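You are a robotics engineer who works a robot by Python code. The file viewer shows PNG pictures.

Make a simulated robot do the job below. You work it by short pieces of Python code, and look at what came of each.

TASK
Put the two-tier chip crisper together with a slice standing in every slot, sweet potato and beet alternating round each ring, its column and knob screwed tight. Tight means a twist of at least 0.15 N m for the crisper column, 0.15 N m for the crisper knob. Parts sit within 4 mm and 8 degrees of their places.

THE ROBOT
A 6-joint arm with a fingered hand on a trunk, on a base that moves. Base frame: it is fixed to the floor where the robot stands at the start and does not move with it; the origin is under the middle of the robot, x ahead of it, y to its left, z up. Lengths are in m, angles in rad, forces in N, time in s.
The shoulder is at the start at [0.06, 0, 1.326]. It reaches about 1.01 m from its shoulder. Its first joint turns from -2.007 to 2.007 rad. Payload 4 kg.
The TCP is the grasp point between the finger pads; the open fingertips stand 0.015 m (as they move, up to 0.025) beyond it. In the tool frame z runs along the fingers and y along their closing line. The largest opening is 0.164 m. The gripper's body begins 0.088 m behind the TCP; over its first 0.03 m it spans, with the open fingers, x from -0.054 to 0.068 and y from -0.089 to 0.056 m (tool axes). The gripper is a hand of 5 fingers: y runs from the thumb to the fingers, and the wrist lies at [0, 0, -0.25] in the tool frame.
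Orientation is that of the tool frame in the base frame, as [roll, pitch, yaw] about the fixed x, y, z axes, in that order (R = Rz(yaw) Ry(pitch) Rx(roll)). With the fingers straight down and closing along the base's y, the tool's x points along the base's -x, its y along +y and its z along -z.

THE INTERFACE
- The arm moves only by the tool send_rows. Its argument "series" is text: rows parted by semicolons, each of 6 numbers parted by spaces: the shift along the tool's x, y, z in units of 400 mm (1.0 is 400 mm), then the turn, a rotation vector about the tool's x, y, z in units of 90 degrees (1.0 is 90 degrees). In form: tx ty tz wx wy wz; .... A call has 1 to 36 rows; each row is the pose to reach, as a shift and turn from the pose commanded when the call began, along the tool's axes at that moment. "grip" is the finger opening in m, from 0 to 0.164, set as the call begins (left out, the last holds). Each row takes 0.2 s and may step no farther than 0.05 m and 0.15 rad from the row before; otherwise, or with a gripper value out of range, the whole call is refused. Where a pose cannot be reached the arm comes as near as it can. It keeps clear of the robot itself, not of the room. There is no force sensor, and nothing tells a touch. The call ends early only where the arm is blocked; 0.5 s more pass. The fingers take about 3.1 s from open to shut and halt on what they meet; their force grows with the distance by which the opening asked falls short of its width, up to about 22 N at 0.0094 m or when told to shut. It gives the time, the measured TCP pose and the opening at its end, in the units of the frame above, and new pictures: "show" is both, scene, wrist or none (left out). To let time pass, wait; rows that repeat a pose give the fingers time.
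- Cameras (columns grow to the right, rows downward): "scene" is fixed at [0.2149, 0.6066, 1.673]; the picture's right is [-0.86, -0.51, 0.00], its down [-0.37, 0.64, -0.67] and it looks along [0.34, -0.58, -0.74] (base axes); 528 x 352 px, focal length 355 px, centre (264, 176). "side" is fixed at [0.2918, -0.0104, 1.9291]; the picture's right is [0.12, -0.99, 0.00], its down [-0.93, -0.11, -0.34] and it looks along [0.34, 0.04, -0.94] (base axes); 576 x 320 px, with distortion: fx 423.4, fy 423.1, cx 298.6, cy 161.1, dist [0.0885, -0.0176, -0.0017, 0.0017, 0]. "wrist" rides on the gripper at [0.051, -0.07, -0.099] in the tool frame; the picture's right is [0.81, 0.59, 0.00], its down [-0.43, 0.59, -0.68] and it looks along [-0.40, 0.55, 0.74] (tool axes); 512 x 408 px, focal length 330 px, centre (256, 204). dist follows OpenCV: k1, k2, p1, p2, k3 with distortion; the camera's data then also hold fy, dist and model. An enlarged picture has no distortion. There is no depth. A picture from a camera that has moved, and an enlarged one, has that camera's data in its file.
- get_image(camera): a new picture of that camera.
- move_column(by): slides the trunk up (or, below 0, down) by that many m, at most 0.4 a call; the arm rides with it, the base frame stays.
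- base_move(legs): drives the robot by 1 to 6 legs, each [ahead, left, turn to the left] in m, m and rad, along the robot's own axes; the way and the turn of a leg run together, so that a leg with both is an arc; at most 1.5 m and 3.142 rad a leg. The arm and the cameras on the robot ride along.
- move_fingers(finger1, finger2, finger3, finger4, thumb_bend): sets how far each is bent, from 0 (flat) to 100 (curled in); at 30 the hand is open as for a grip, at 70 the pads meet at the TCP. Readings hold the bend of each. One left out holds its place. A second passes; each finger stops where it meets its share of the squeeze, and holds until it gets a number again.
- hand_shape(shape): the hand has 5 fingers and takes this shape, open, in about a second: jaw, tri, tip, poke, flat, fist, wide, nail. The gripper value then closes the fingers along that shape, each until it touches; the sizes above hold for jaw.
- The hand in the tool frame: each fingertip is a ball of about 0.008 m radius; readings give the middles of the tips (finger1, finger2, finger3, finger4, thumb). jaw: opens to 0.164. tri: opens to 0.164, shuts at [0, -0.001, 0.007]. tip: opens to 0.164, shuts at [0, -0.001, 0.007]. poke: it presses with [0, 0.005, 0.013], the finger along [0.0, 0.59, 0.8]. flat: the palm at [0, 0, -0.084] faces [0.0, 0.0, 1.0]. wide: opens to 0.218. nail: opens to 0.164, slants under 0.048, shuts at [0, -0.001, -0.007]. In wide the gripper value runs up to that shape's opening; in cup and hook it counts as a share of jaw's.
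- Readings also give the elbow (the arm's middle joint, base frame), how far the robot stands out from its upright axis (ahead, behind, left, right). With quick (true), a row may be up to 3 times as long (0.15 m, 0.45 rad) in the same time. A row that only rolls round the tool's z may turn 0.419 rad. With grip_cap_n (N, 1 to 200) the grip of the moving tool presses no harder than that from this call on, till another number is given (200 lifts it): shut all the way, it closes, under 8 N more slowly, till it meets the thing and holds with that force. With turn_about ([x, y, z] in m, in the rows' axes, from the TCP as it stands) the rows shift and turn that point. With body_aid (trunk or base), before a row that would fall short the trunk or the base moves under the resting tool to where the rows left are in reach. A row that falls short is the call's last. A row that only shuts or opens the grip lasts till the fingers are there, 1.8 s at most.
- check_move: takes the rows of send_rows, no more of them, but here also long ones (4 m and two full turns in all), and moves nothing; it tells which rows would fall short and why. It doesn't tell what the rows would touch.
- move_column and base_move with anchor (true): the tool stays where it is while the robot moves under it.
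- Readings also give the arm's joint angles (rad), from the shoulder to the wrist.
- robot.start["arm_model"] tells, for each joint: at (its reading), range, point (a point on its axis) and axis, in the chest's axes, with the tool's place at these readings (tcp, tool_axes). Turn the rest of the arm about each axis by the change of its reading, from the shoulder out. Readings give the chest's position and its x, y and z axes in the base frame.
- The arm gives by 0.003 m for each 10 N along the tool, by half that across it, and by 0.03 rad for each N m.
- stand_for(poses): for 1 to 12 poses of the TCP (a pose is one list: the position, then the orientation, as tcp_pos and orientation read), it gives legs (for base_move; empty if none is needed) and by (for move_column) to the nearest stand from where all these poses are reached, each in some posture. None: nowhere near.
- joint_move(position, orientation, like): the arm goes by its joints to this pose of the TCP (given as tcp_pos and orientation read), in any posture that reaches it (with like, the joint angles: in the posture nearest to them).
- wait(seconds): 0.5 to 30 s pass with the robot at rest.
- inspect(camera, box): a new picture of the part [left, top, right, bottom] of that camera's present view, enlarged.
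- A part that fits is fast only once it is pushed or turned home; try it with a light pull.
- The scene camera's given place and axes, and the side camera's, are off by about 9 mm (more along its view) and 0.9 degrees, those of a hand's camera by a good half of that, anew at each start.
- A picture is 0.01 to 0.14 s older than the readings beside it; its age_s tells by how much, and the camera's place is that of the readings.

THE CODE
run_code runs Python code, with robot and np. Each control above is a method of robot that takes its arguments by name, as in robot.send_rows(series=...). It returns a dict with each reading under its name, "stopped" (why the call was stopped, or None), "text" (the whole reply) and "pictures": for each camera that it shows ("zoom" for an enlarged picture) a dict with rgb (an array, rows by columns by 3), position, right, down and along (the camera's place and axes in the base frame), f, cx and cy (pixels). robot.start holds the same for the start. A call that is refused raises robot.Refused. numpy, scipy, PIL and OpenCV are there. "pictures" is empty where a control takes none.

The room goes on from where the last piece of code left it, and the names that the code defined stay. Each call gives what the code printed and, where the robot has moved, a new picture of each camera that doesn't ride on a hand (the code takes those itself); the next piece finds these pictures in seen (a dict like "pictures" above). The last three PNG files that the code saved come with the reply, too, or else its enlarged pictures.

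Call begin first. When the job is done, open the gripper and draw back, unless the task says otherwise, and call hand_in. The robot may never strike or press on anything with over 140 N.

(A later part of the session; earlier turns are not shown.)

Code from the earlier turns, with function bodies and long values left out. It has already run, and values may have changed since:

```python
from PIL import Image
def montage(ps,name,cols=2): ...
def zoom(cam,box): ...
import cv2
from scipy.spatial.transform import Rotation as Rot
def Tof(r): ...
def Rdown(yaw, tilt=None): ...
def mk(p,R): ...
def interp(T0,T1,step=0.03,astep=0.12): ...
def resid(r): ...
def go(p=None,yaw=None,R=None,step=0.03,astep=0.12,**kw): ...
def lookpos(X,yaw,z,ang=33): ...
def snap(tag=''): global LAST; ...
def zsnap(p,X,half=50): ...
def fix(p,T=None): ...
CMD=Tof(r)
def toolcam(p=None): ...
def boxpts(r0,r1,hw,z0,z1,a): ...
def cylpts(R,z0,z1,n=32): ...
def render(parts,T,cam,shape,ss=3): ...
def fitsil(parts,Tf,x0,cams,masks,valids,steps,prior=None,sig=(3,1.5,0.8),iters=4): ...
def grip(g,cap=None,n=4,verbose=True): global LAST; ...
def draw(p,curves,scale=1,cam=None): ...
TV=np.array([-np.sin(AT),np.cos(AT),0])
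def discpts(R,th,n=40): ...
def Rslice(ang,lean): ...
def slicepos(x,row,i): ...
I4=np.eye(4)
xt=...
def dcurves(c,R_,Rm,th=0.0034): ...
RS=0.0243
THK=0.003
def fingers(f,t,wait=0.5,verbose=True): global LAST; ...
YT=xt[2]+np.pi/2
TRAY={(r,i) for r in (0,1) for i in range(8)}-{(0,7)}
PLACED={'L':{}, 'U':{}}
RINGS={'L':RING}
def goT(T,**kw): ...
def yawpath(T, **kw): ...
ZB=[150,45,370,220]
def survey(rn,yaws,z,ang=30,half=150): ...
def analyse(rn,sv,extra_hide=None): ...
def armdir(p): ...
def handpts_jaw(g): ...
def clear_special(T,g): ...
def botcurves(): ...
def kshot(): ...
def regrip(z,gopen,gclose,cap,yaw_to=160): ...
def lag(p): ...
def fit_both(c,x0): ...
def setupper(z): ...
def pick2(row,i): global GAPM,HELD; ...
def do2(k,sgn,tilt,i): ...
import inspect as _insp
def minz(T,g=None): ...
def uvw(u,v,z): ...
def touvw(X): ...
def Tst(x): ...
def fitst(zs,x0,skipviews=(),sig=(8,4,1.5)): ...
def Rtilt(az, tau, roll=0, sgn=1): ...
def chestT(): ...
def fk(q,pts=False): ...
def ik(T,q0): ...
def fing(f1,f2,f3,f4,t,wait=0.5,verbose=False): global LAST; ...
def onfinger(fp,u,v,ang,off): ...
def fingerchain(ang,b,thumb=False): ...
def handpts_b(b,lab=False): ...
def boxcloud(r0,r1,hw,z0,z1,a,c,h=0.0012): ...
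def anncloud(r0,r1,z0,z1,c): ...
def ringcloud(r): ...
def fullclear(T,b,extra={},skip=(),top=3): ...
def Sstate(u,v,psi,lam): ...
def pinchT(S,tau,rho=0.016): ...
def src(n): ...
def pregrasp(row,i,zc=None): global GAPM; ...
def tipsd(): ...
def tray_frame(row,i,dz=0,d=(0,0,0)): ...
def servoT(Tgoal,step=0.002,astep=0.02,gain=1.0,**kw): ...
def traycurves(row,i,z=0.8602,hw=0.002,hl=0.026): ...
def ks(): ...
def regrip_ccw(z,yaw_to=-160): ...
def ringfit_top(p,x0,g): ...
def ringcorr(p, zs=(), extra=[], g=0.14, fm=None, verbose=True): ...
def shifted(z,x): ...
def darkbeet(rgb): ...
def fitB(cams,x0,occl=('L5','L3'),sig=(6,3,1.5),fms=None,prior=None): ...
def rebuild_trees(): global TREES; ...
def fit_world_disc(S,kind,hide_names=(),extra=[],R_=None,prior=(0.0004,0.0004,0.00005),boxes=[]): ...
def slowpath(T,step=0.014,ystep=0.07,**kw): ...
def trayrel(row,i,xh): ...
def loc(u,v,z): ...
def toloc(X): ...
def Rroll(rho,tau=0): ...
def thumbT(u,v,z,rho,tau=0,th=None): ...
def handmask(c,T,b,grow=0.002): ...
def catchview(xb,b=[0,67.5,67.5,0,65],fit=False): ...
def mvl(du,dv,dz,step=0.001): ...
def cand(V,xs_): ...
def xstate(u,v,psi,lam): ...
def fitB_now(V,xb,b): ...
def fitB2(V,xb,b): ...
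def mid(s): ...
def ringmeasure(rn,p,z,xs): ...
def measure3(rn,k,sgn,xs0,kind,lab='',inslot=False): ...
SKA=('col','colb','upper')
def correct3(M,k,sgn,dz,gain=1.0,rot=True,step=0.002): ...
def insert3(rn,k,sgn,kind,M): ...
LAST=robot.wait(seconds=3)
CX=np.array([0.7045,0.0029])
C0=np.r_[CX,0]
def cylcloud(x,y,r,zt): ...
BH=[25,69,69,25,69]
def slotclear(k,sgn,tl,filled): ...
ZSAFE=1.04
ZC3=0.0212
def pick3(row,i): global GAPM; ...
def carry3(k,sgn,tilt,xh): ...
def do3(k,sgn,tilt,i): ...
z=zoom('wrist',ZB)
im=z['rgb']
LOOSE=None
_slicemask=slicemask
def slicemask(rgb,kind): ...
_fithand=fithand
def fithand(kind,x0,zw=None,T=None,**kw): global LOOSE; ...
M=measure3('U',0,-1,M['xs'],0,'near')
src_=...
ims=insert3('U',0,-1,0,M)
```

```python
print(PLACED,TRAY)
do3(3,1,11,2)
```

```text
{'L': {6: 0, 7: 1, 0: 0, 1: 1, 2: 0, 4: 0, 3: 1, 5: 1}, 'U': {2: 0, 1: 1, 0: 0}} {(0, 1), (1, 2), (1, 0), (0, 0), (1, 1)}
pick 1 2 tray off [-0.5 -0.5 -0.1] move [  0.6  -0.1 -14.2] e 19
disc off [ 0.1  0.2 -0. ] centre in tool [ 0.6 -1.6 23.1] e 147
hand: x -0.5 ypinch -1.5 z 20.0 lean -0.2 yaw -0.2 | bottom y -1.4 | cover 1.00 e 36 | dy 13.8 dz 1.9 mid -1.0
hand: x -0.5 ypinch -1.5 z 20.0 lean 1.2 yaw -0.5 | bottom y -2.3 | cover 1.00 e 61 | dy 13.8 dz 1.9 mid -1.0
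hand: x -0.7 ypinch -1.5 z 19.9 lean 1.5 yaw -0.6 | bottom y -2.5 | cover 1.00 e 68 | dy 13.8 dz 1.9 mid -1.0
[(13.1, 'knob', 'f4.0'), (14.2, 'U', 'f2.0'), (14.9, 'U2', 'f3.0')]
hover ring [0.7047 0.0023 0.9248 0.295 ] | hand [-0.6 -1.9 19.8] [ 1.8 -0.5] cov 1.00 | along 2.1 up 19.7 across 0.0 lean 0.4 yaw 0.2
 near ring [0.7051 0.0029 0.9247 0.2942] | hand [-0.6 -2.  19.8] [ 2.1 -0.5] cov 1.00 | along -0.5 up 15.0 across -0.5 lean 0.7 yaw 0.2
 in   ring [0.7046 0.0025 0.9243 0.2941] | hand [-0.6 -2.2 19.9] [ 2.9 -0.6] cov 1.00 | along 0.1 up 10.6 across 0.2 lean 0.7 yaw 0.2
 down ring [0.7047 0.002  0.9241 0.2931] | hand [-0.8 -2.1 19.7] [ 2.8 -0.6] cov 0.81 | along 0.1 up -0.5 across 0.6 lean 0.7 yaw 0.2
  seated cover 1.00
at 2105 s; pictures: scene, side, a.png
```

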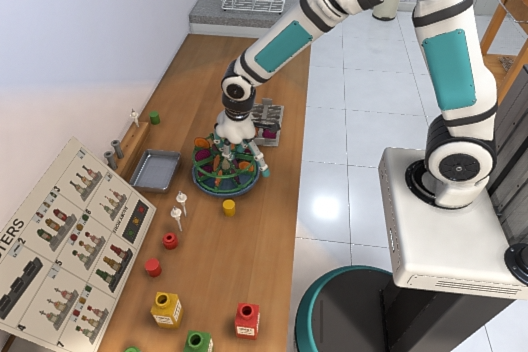

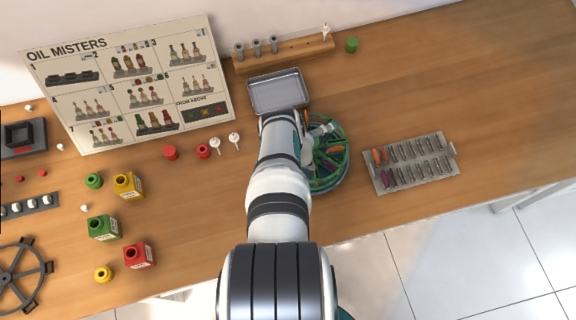

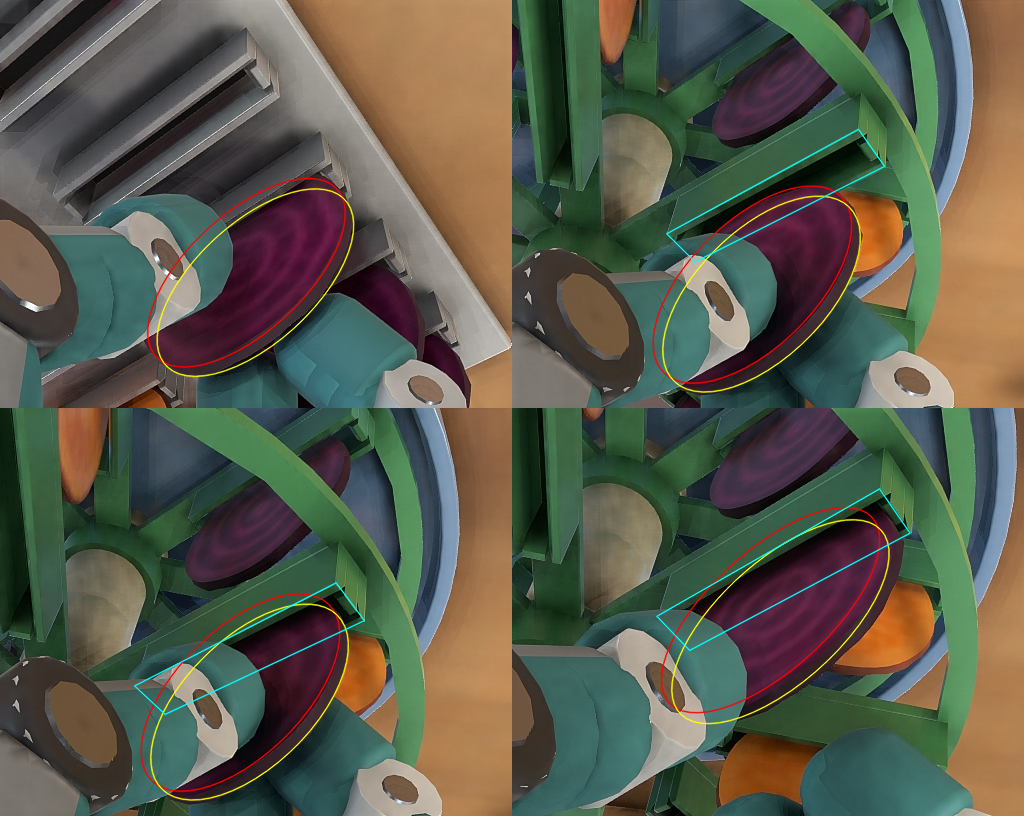

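```python
do3(4,1,11,1)
```

```text
pick 0 1 tray off [ 0.4  0.2 -0.4] move [  1.5  -0.6 -14.6] e 205
disc off [-0.2  0.6 -0.2] centre in tool [ 0.3 -0.8 23.6] e 346
hand: x 0.8 ypinch -1.3 z 19.4 lean 1.9 yaw 0.4 | bottom y -2.5 | cover 1.00 e 92 | dy 15.5 dz 1.5 mid -0.9
hand: x 0.7 ypinch -1.6 z 19.8 lean 1.1 yaw 0.5 | bottom y -2.3 | cover 0.93 e 651 | dy 15.5 dz 1.5 mid -0.9
hand: x 0.7 ypinch -1.5 z 19.5 lean 1.6 yaw 0.6 | bottom y -2.6 | cover 0.95 e 133 | dy 15.5 dz 1.5 mid -0.9
[(12.9, 'knob', 'f4.0'), (14.1, 'U', 'f2.0'), (14.1, 'U3', 'f3.0')]
hover ring [0.704  0.0029 0.9243 0.2946] | hand [ 0.8 -1.9 19.6] [1.6 0.5] cov 0.95 | along 1.1 up 20.1 across 1.8 lean -0.2 yaw 0.2
 near ring [0.7051 0.0022 0.9241 0.2933] | hand [ 0.8 -2.  19.4] [2.4 0.5] cov 0.96 | along 0.0 up 15.0 across -0.8 lean 0.6 yaw 0.4
 near ring [0.7046 0.0024 0.9236 0.2943] | hand [ 0.8 -2.  19.4] [2.3 0.5] cov 0.95 | along 0.0 up 15.0 across 0.2 lean 0.5 yaw 0.4
 in   ring [0.7053 0.0023 0.9241 0.2942] | hand [ 0.7 -2.  19.3] [2.1 0.4] cov 0.96 | along 0.3 up 9.9 across 0.2 lean 0.5 yaw 0.4
 down ring [0.7045 0.0029 0.9242 0.293 ] | hand [ 0.7 -2.  19.1] [2.3 0.5] cov 0.77 | along -0.1 up -0.2 across 0.1 lean 0.6 yaw 0.3
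  seated cover 0.99
at 2148 s; pictures: scene, side, a.png
```

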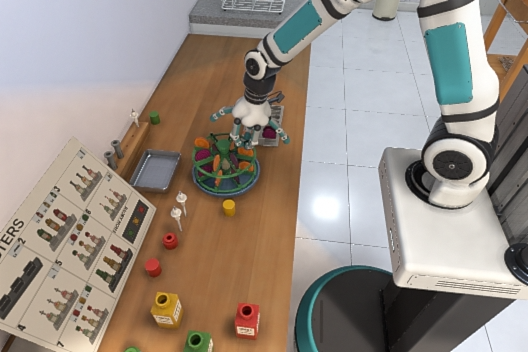

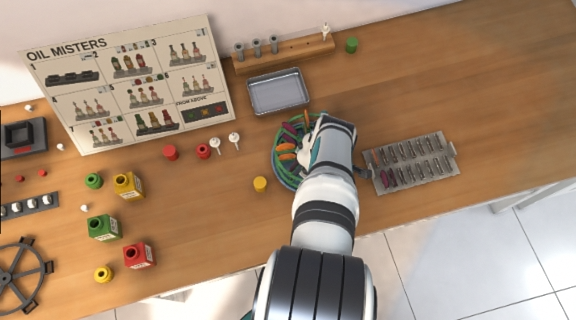

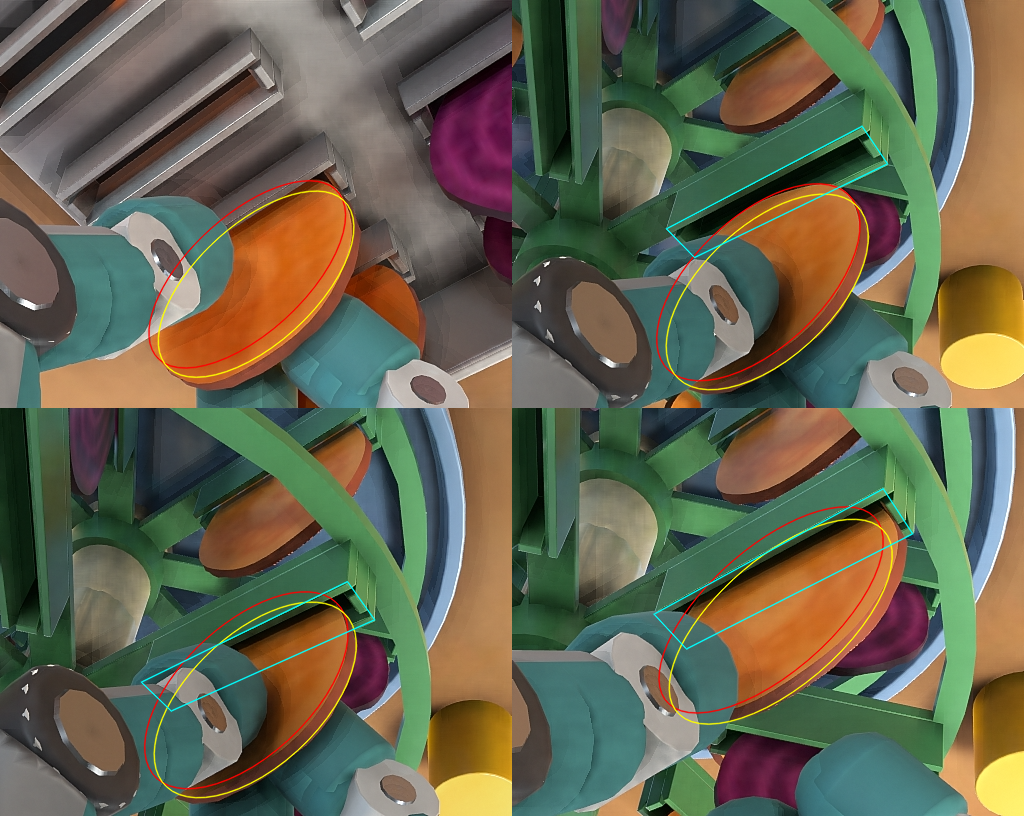

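```python
do3(7,-1,11,1)
```

```text
pick 1 1 tray off [-0.9  3.4  0.1] move [  0.5   3.  -14.7] e 193
disc off [ 0.   0.3 -0.1] centre in tool [ 0.3 -0.5 21.8] e 84
hand: x 0.2 ypinch -1.5 z 20.0 lean 1.1 yaw -0.0 | bottom y -2.3 | cover 1.00 e 50 | dy 14.5 dz 0.9 mid 0.1
hand: x 0.2 ypinch -1.4 z 19.7 lean 2.0 yaw -0.2 | bottom y -2.7 | cover 1.00 e 78 | dy 14.5 dz 0.9 mid 0.1
hand: x 0.1 ypinch -1.5 z 19.7 lean 1.9 yaw -0.3 | bottom y -2.7 | cover 1.00 e 76 | dy 14.5 dz 0.9 mid 0.1
[(12.7, 'knob', 'f1.0'), (13.2, 'U4', 'f1.0'), (14.2, 'U', 'f3.0')]
hover ring [0.7045 0.0018 0.9245 0.2965] | hand [ 0.2 -1.9 19.7] [ 1.8 -0.3] cov 1.00 | along 2.6 up 19.0 across 0.6 lean -0.1 yaw 0.2
 near ring [0.7042 0.0027 0.9245 0.2952] | hand [ 0.2 -1.9 19.6] [ 1.9 -0.1] cov 1.00 | along -0.5 up 16.7 across 0.7 lean -0.1 yaw 0.2
 near ring [0.7057 0.0022 0.9249 0.2949] | hand [ 0.2 -1.9 19.7] [ 2. -0.] cov 1.00 | along -0.0 up 16.8 across -0.2 lean 0.0 yaw 0.4
 in   ring [0.7053 0.002  0.9249 0.2977] | hand [ 0.2 -2.2 19.7] [ 2.8 -0.1] cov 1.00 | along 0.3 up 9.0 across 0.2 lean 0.1 yaw 0.4
 down ring [0.704  0.0019 0.9235 0.2977] | hand [ 0.2 -1.9 19.5] [2.  0.1] cov 0.91 | along -0.1 up 0.3 across 0.1 lean 0.1 yaw 0.4
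  seated cover 1.00
at 2190 s; pictures: scene, side, a.png
```

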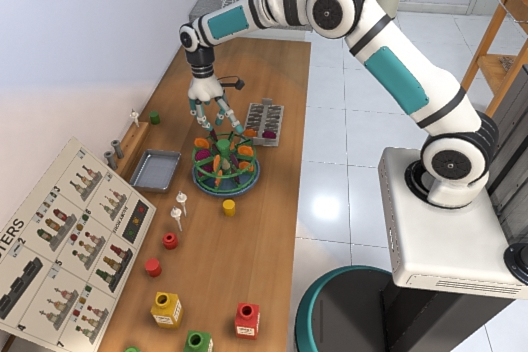

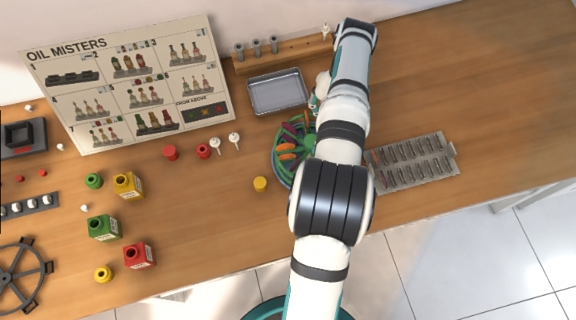

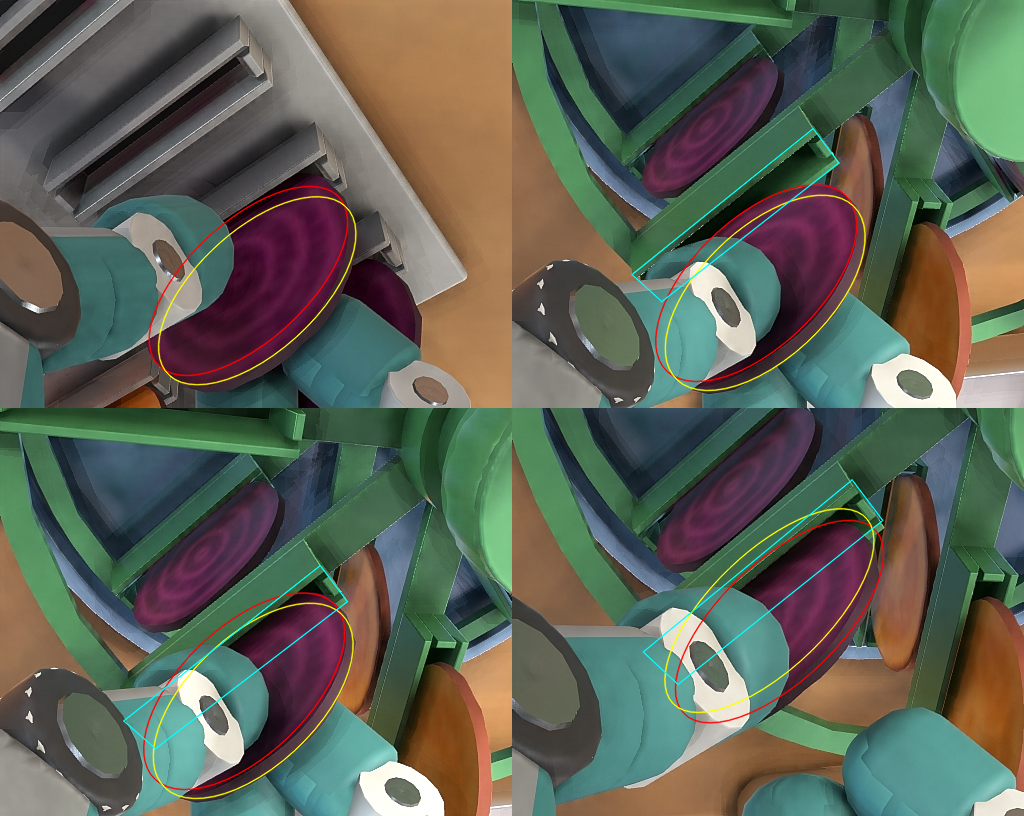

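```python
go([CMD[0,3],CMD[1,3],ZSAFE+0.01],step=0.015,verbose=False,skip=SKA)
SP=slicepos(xt,0,0);Xm=(slicepos(xt,0,1)+slicepos(xt,1,1))/2
y=np.radians(59);T=mk(lookpos(Xm,y,1.04,30),Rdown(y));yawpath(T,verbose=False)
robot.send_rows(series='0 0 0 0 0 0',grip=0.14);LAST=robot.wait(seconds=3);GAPM=0.14
p=snap();z=zsnap(p,Xm,100)
cv=[]
for row in (0,1):
    for i in (1,2): cv+=traycurves(row,i,0.8585,0.0051,0.025)
    cv+=dcurves(slicepos(xt,row,0),RS,Rslice(xt[2],0),THK)
Image.fromarray(draw(z,cv,2)).save('a.png')
```

```text
at 2200 s; pictures: scene, side, a.png
```

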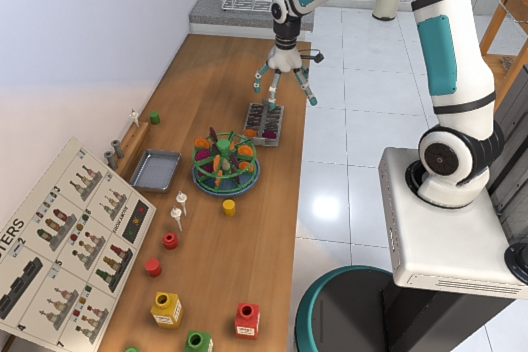

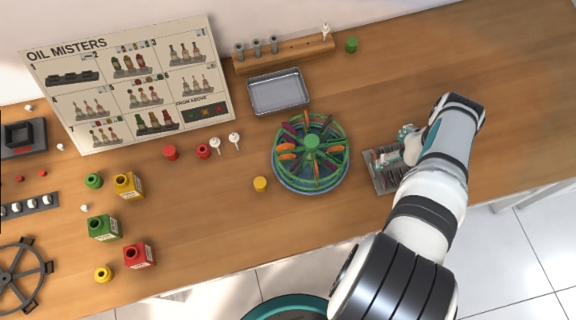

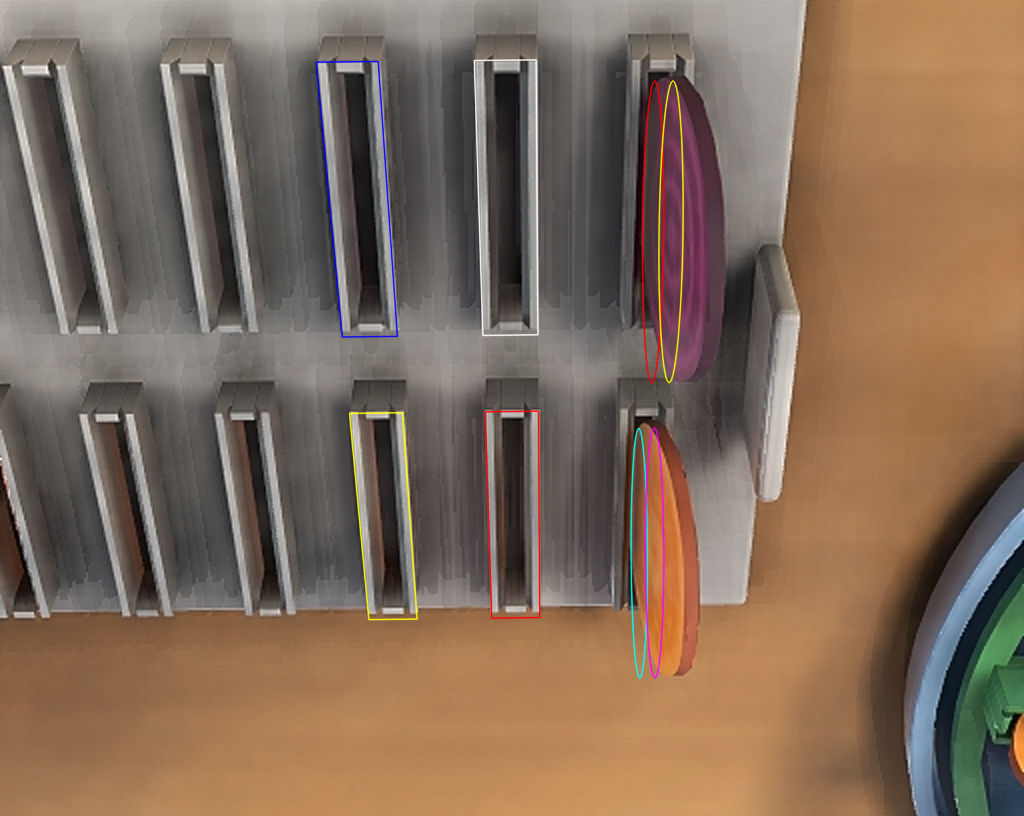

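```python
c=fix(z);LEAN={}
def Stray(row,i,a):  # a: along, across (bottom), lean toward +t
    S=tray_frame(row,i);return S@mk([a[0],a[1],RS],Rot.from_euler('x',a[2]).as_matrix())@mk([0,0,-RS],np.eye(3))
print(Stray(0,0,[0,0,0.14])[:3,3]-slicepos(xt,0,0),TV)
for row in (0,1):
    m=cv2.morphologyEx(slicemask(z['rgb'],row),cv2.MORPH_CLOSE,np.ones((5,5)))
    v=(render([discpts(RS+0.004,0.012)],Stray(row,0,[0,0,0.12]),c,m.shape,1)>0.5)&(render([boxpts(-0.027,0.027,0.003,0.842,0.86,xt[2])+slicepos(xt,row,0)*[1,1,0]],I4,c,m.shape,1)<0.5)
    a,e=fitsil([discpts(RS,THK)],lambda a:Stray(row,0,a),[0,0,0.12],[c],[m],[v.astype(np.float32)],[3e-4,3e-4,0.01],prior=[0.0005,0.00005,0.05],sig=(3,1.2));LEAN[row]=a;print(row,a[:2]*1e3,np.degrees(a[2]),e)
def pick4(row,i,a):
    global GAPM,LAST
    go([CMD[0,3],CMD[1,3],max(CMD[2,3],ZSAFE)],step=0.015,verbose=False,skip=SKA)
    SP=slicepos(xt,row,i);RT_=Rdown(YT);S=Stray(row,i,a);yo=0.043*np.sin(a[2])+a[1]
    want=np.array([0,-0.0013,ZC3]);P_=SP+RT_@(np.array([a[0],yo+0.0012,0])-want)
    yawpath(mk([P_[0],P_[1],ZSAFE],RT_),verbose=False)
    fingers(67.5,65,0.5,False)
    for it in range(8):
        if LAST['fingertips'][1][1]<0.0135 and LAST['fingertips'][4][1]>-0.021: break
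        fingers(67.5,65,1.0,False)
    GAPM=0.014
    print(fullclear(mk(P_,RT_),[0,67.5,67.5,0,65],skip=('t%d%d'%(row,i),)))
    go([P_[0],P_[1],0.93],step=0.02,verbose=False);go([P_[0],P_[1],0.91],step=0.007,verbose=False)
    bx=[boxpts(-0.027,0.027,0.006,0.842,0.861,xt[2])+SP*[1,1,0]]
    p,Sw,Tt,im,m_=fit_world_disc(S,row,boxes=bx,prior=(0.0003,0.0002,0.00005))
    top=(Tt@[0,0,-RS+0.004,1])[:3];print('top in tool',top*1e3);assert abs(top[1]+0.0025)<0.003 and abs(Tt[0,3])<0.003
    dz=Tt[2,3]-ZC3
    go(CMD[:3,3]+RT_@np.array([Tt[0,3],top[1]+0.0025,0.002]),verbose=False);go(CMD[:3,3]+RT_@np.array([0,-0.001,dz-0.002]),step=0.002,verbose=False)
    go(CMD[:3,3]+RT_@np.array([0,-(yo+0.0012-0.001),0]),step=0.001,verbose=False)
    fingers(68.3,67,0.8,False)
    p,Sw,Tt,im1,m_=fit_world_disc(tray_frame(row,i)@mk([a[0],0,0],np.eye(3)),row,boxes=bx,prior=(0.0003,0.0002,0.00005))
    assert abs(Tt[2,3]-ZC3)<0.003
    grip(0.0,4,n=10,verbose=False);robot.wait(seconds=1)
    TRAY.discard((row,i))
    go(CMD[:3,3]+[0,0,0.017],step=0.002,verbose=False);LAST=robot.wait(seconds=2)
    xh,cov,im2,m2=fithand(row,[0,-0.002,0.020,0.04,0],strict=40 if row else False)
    if cov<0.75 or abs(xh[3])>0.22 or abs(xh[2]-0.0205)>0.004:
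        montage([im,im1,im2,m2],'a.png',2);raise RuntimeError('bad pick')
    U=CMD.copy();U[2,3]=ZSAFE;slowpath(U,step=0.012)
    xh,cov,im3,m2=fithand(row,xh)
    montage([im,im1,im2,im3],'a.png',2);assert cov>0.75 and abs(xh[3])<0.22
    return xh
xh=pick4(0,0,LEAN[0])
```

```text
[-0.0013  0.0031 -0.0002] [-0.3913  0.9203  0.    ]
0 [-0.0328 -0.0108] 7.718574657531819 8.994621276855469
1 [-0.4947 -0.0215] 8.488125641837518 21.37473487854004
[(19.9, 'U', 'f3.1'), (31.5, 't10', 'f2.0'), (36.1, 'table', 'f2.0')]
disc off [ 0.2  0.4 -0. ] centre in tool [-1.2 -6.7 38.1] e 19
top in tool [-1.2482 -3.896  17.9733]
disc off [-0.   2.2 -0.1] centre in tool [ 0.3 -0.3 19.7] e 72
hand: x -1.0 ypinch -2.2 z 21.5 lean 8.0 yaw -0.5 | bottom y -7.5 | cover 0.99 e 153 | dy 15.8 dz 2.7 mid -2.1
hand: x -1.2 ypinch -2.3 z 21.7 lean 8.0 yaw -0.1 | bottom y -7.7 | cover 0.90 e 989 | dy 15.8 dz 2.7 mid -2.1
at 2234 s; pictures: scene, side, a.png
```

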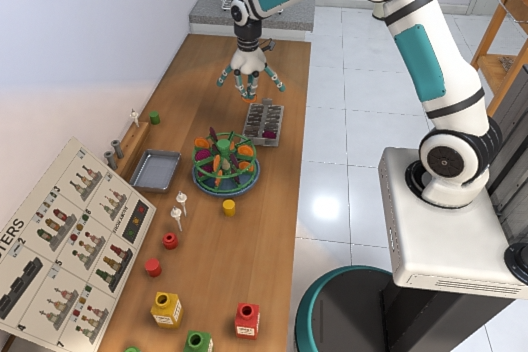

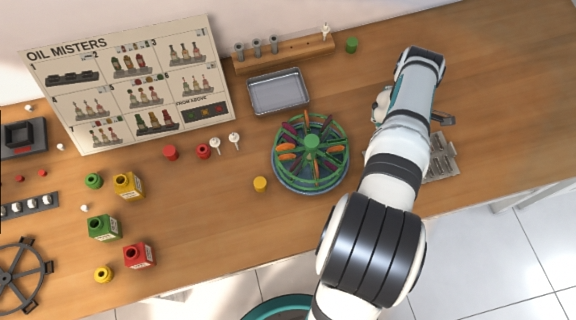

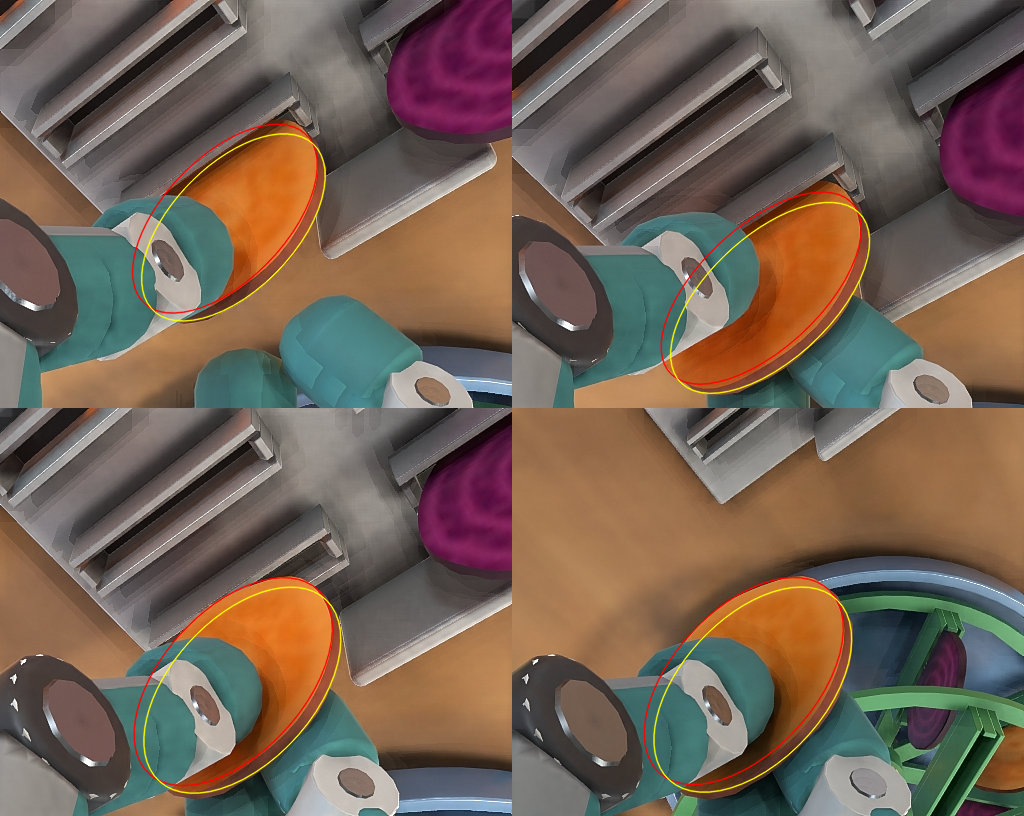

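```python
M=carry3(6,-1,11,xh)
ims=insert3('U',6,-1,0,M);montage(ims,'a.png',3)
```

```text
hand: x -1.0 ypinch -2.3 z 21.1 lean 8.9 yaw -0.7 | bottom y -8.2 | cover 1.00 e 137 | dy 15.8 dz 2.7 mid -2.1
[(11.6, 'knob', 'f1.0'), (12.0, 'U3', 'f1.0'), (16.3, 'U', 'f5.0')]
hover ring [0.7033 0.0017 0.9238 0.3004] | hand [-1.  -4.6 21. ] [ 9.3 -0.9] cov 1.00 | along 2.3 up 17.9 across -2.3 lean 0.6 yaw 0.1
 near ring [0.704  0.0019 0.9241 0.3001] | hand [-1.  -4.6 20.9] [ 9.2 -1. ] cov 1.00 | along 0.4 up 16.9 across 0.6 lean 0.5 yaw -0.0
 near ring [0.7041 0.002  0.9241 0.2998] | hand [-1.  -4.7 20.8] [ 9.1 -1. ] cov 1.00 | along -0.1 up 16.9 across 0.8 lean 0.4 yaw -0.1
 near ring [0.704  0.0026 0.9241 0.2992] | hand [-1.  -4.7 20.7] [ 9.2 -1. ] cov 1.00 | along -0.1 up 16.9 across -0.6 lean 0.4 yaw -0.1
 in   ring [0.7042 0.0023 0.9244 0.2975] | hand [-0.9 -4.4 20.6] [ 8.1 -1.3] cov 1.00 | along 0.1 up 10.0 across -0.3 lean 0.4 yaw -0.2
 down ring [0.7043 0.0021 0.9248 0.2973] | hand [-1.  -4.1 20.4] [ 6.9 -1.2] cov 0.93 | along 0.1 up -0.1 across 0.4 lean 0.4 yaw -0.2
  seated cover 1.00
at 2256 s; pictures: scene, side, a.png
```

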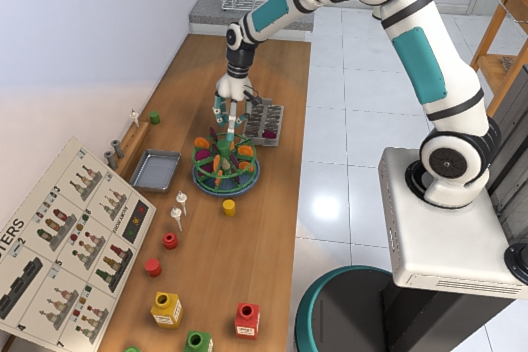

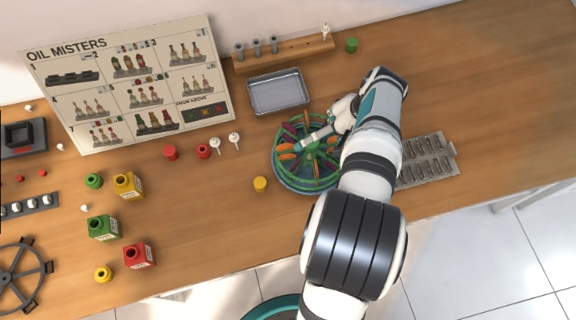

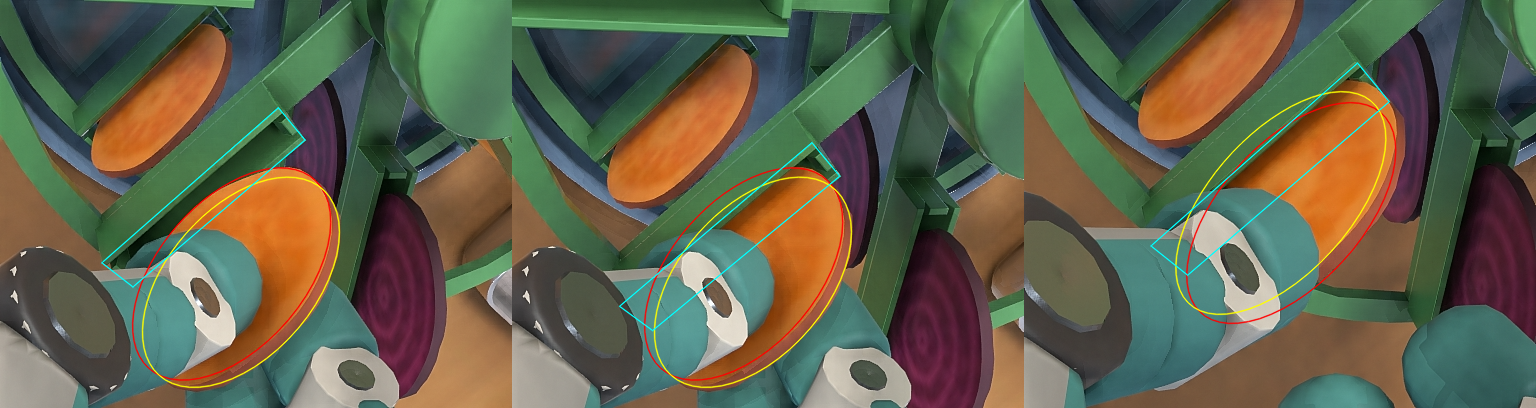

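```python
xh=pick4(1,0,LEAN[1])
```

```text
[(36.1, 'table', 'f2.0'), (46.9, 'U', 'f3.1'), (67.8, 'L5', 'f3.1')]
disc off [ 0.3 -0.   0. ] centre in tool [-0.1 -7.3 37.8] e 11
top in tool [-0.1434 -4.2948 17.7636]
disc off [ 0.5  0.9 -0. ] centre in tool [-1.2 -0.  20.7] e 57
hand: x -0.1 ypinch -1.8 z 21.0 lean 2.9 yaw 0.2 | bottom y -3.8 | cover 1.00 e 97 | dy 15.1 dz 2.7 mid -1.6
hand: x 0.1 ypinch -1.9 z 21.0 lean 3.6 yaw 0.5 | bottom y -4.3 | cover 1.00 e 77 | dy 15.1 dz 2.7 mid -1.6
at 2297 s; pictures: scene, side, a.png
```

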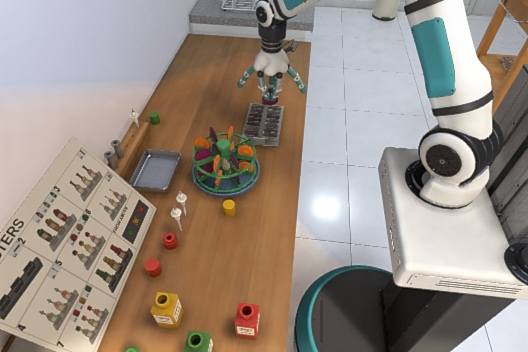

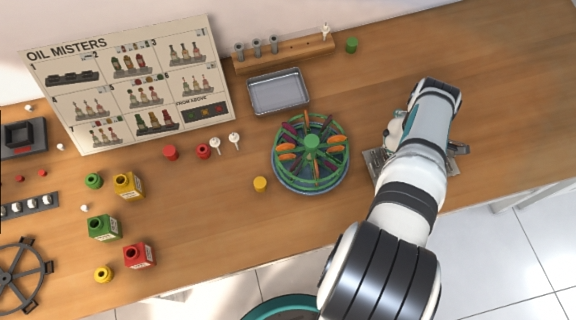

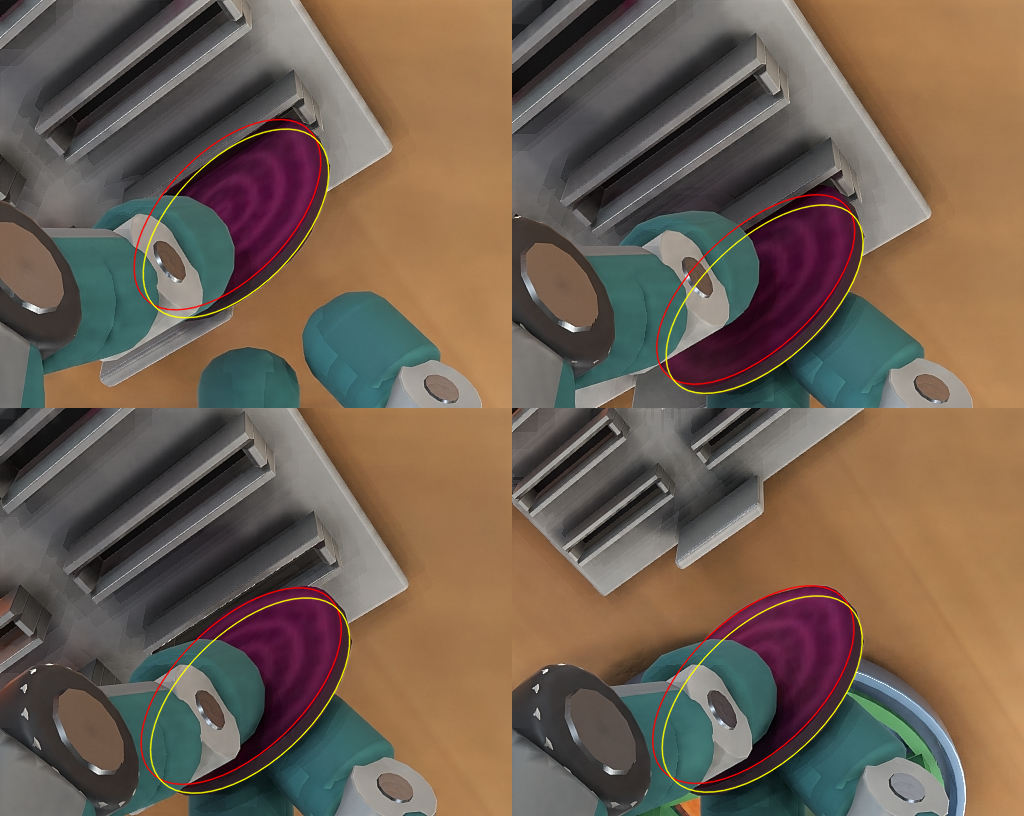

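```python
M=carry3(5,1,12,xh)
ims=insert3('U',5,1,1,M);montage(ims,'a.png',3)
```

```text
hand: x 0.1 ypinch -1.9 z 21.1 lean 3.7 yaw 0.3 | bottom y -4.4 | cover 1.00 e 92 | dy 15.1 dz 2.7 mid -1.6
[(13.9, 'knob', 'f4.0'), (15.1, 'U0', 'f4.0'), (15.8, 'U', 'f2.0')]
hover ring [0.7055 0.0025 0.9242 0.2949] | hand [ 0.2 -2.8 21.1] [3.6 0.4] cov 1.00 | along -2.0 up 21.1 across 2.5 lean 0.1 yaw 0.7
 near ring [0.7056 0.0031 0.924  0.2973] | hand [ 0.1 -2.9 21.1] [4.  0.6] cov 1.00 | along -0.9 up 15.8 across 0.7 lean 0.3 yaw 1.4
Traceback (most recent call last):
  File "code59", line 23, in goT
    def goT(T,**kw): return go(T[:3,3],R=T[:3,:3],**kw)
                            ~~^^^^^^^^^^^^^^^^^^^^^^^^^
  File "code8", line 48, in go
    return send(interp(CMD,T,step,astep),**kw)
  File "code53", line 9, in send
    return _send(Ts,**kw)
  File "code18", line 12, in send
    if 'every row is in reach' not in c['text']: raise RuntimeError('unreachable: '+c['text'])
                                                 ^^^^^^^^^^^^^^^^^^^^^^^^^^^^^^^^^^^^^^^^^^^^^
RuntimeError: unreachable: would fall short: row 1 (row 1: joint 6 at its end (1 is at the shoulder); short by 0.003 m and 0.035 rad; another posture of the arm reaches the last pose; with body_aid the robot looks for a place from which the rows are in reach)
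fingertips at the last pose, as now bent (base frame): [[0.655, -0.161, 0.964], [0.662, -0.062, 0.978], [0.667, -0.052, 0.98], [0.742, 0.01, 1.004], [0.678, -0.064, 0.979]]
at 2305 s; pictures: scene, side, 3733_zoom.png, 3738_zoom.png, 3743_zoom.png
```

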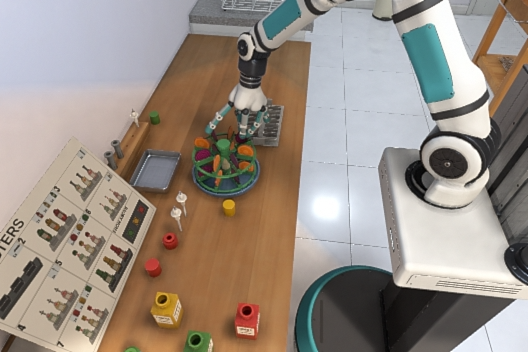

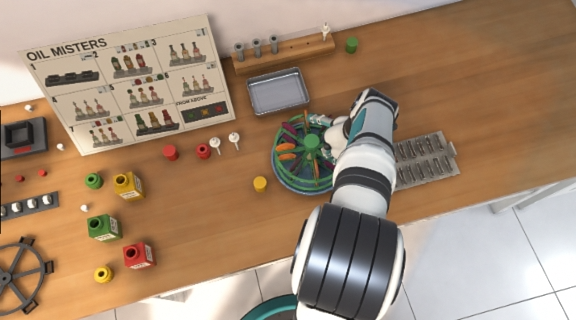

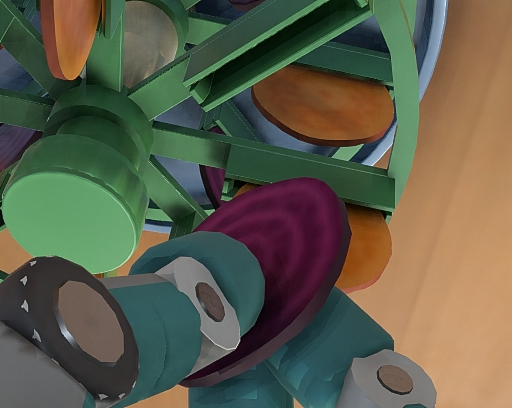

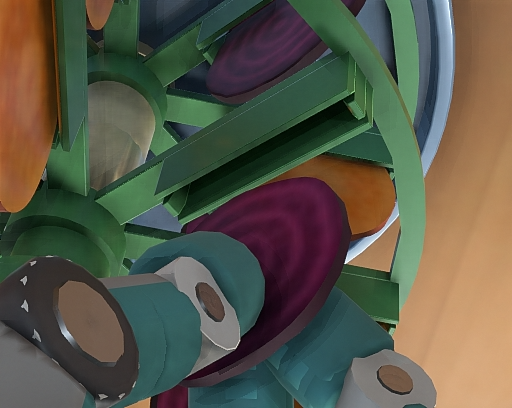

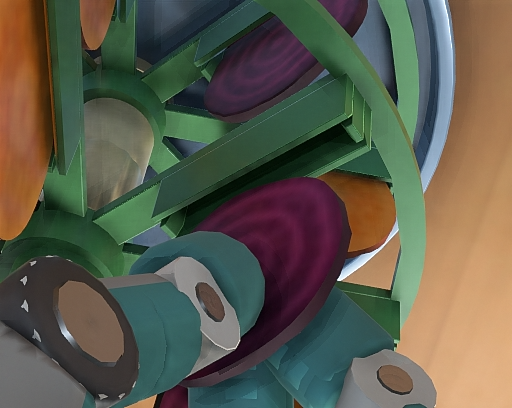

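```python
LAST=robot.wait(seconds=0.5);print(LAST['joint angles'],resid(LAST))
U=CMD.copy();U[2,3]+=0.006;U[:3,:3]=Rot.from_euler('z',-0.04).as_matrix()@U[:3,:3];goT(U,step=0.003,astep=0.02,skip=SKA)
U=CMD.copy();U[2,3]=ZSAFE;U[:3,:3]=Rot.from_euler('z',-0.05).as_matrix()@U[:3,:3]
print(min(fullclear(T,BH)[0] for T in interp(CMD,U,0.008)))
slowpath(U,step=0.008,skip=SKA)
xh,cov,im,m_=fithand(1,M['xs']);assert cov>0.8
slowpath(mk([CMD[0,3],CMD[1,3],ZSAFE],Rdown(np.radians(100))),skip=SKA)
M=carry3(5,-1,11,xh)
print(LAST['joint angles']);montage([im,M['im']],'a.png',2)
```

```text
[0.585, 0.529, 0.0, 1.822, 0.286, 0.805, -3.014] (array([-0.0006,  0.004 ,  0.0003]), array([-0.0135,  0.0061, -0.0145]))
at [ 0.6676 -0.0602  0.9933] yaw 150.5 res mm [-3.7  1.  -0.8] mrad [-0.8 -1.9  1.3] gap 0.0 q [0.595, 0.517, 0.0, 1.831, 0.305, 0.803, -3.016]
(35.5, 'U4', 'f3.0')
hand: x 0.2 ypinch -1.9 z 21.0 lean 4.5 yaw 0.0 | bottom y -4.9 | cover 1.00 e 77 | dy 15.1 dz 2.1 mid -1.6
hand: x 0.2 ypinch -2.0 z 21.0 lean 5.1 yaw 0.2 | bottom y -5.4 | cover 1.00 e 107 | dy 15.1 dz 2.1 mid -1.6
[(12.6, 'knob', 'f1.0'), (13.1, 'U2', 'f1.0'), (16.1, 'U', 'f3.0')]
hover ring [0.7047 0.0036 0.9248 0.2945] | hand [ 0.3 -3.3 21. ] [5.3 0.3] cov 1.00 | along 0.8 up 19.5 across -2.2 lean 0.4 yaw 0.0
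[0.562, 0.45, 0.0, 1.939, 0.267, 0.618, 0.143]
at 2324 s; pictures: scene, side, a.png
```

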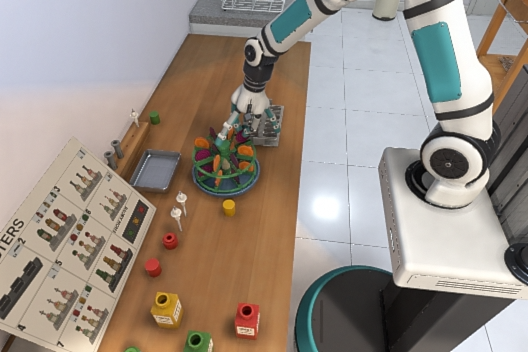

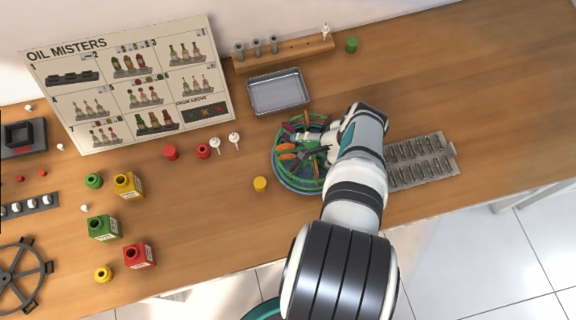

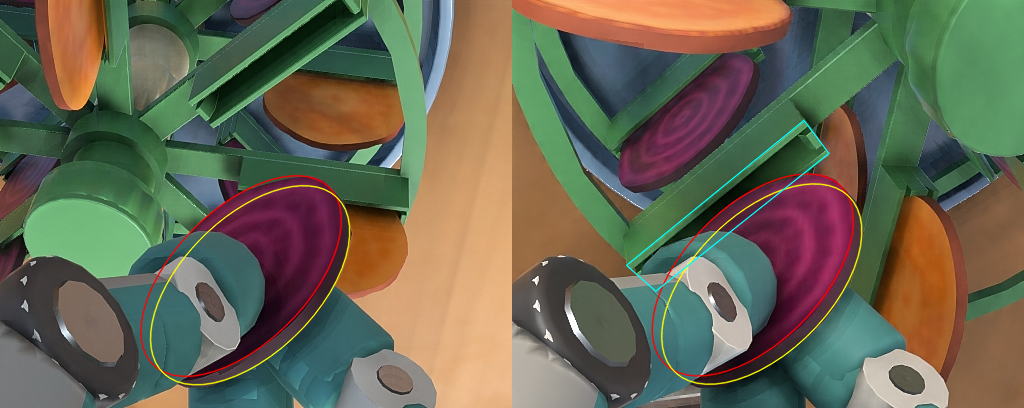

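```python
ims=insert3('U',5,-1,1,M);montage(ims,'a.png',3)
go([CMD[0,3],CMD[1,3],1.07],step=0.012,verbose=False,skip=SKA)
yawpath(mk([CMD[0,3],CMD[1,3],1.08],Rdown(np.radians(-25))),verbose=False)
robot.send_rows(series='0 0 0 0 0 0',grip=0.14,grip_cap_n=200);LAST=robot.wait(seconds=3);GAPM=0.14
svU=survey('U',[-70,15,80,145],1.08,half=160)
res,rings,ims=analyse('U',svU);montage(ims,'b.png',2)
```

```text
near ring [0.7034 0.0023 0.9252 0.2952] | hand [ 0.3 -3.2 20.9] [5.1 0.3] cov 1.00 | along -0.7 up 15.7 across 0.3 lean 0.3 yaw 0.1
 in   ring [0.7032 0.0036 0.9243 0.2935] | hand [ 0.3 -3.2 20.9] [5.  0.3] cov 1.00 | along -0.6 up 9.4 across 0.8 lean 0.3 yaw 0.1
 down ring [0.7037 0.002  0.9242 0.2936] | hand [ 0.2 -3.3 20.8] [5.6 0.3] cov 0.87 | along -0.3 up -0.6 across 0.2 lean 0.3 yaw 0.1
  seated cover 1.00
[0.7054 0.0036 0.9247 0.2942]
[0.7041 0.0033 0.9245 0.295 ]
[0.7039 0.0021 0.9246 0.2957]
[0.7054 0.0028 0.9243 0.2964]
U 0 S radial 1.6 across 0.2 up -0.6 lean 0.4
U 1 B radial 2.2 across 0.6 up -0.2 lean -0.7
U 2 S radial 0.9 across -0.3 up -0.2 lean 1.3
U 3 B radial 2.0 across 0.3 up -0.3 lean -0.4
U 4 S radial 1.9 across 0.3 up -0.4 lean -0.3
U 5 B radial 0.5 across -0.3 up -0.0 lean 1.3
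U 6 S radial -2.3 across 0.1 up -0.6 lean -1.5
U 7 B radial 2.0 across -0.5 up -0.2 lean -0.0
at 2355 s; pictures: scene, side, a.png, b.png
```

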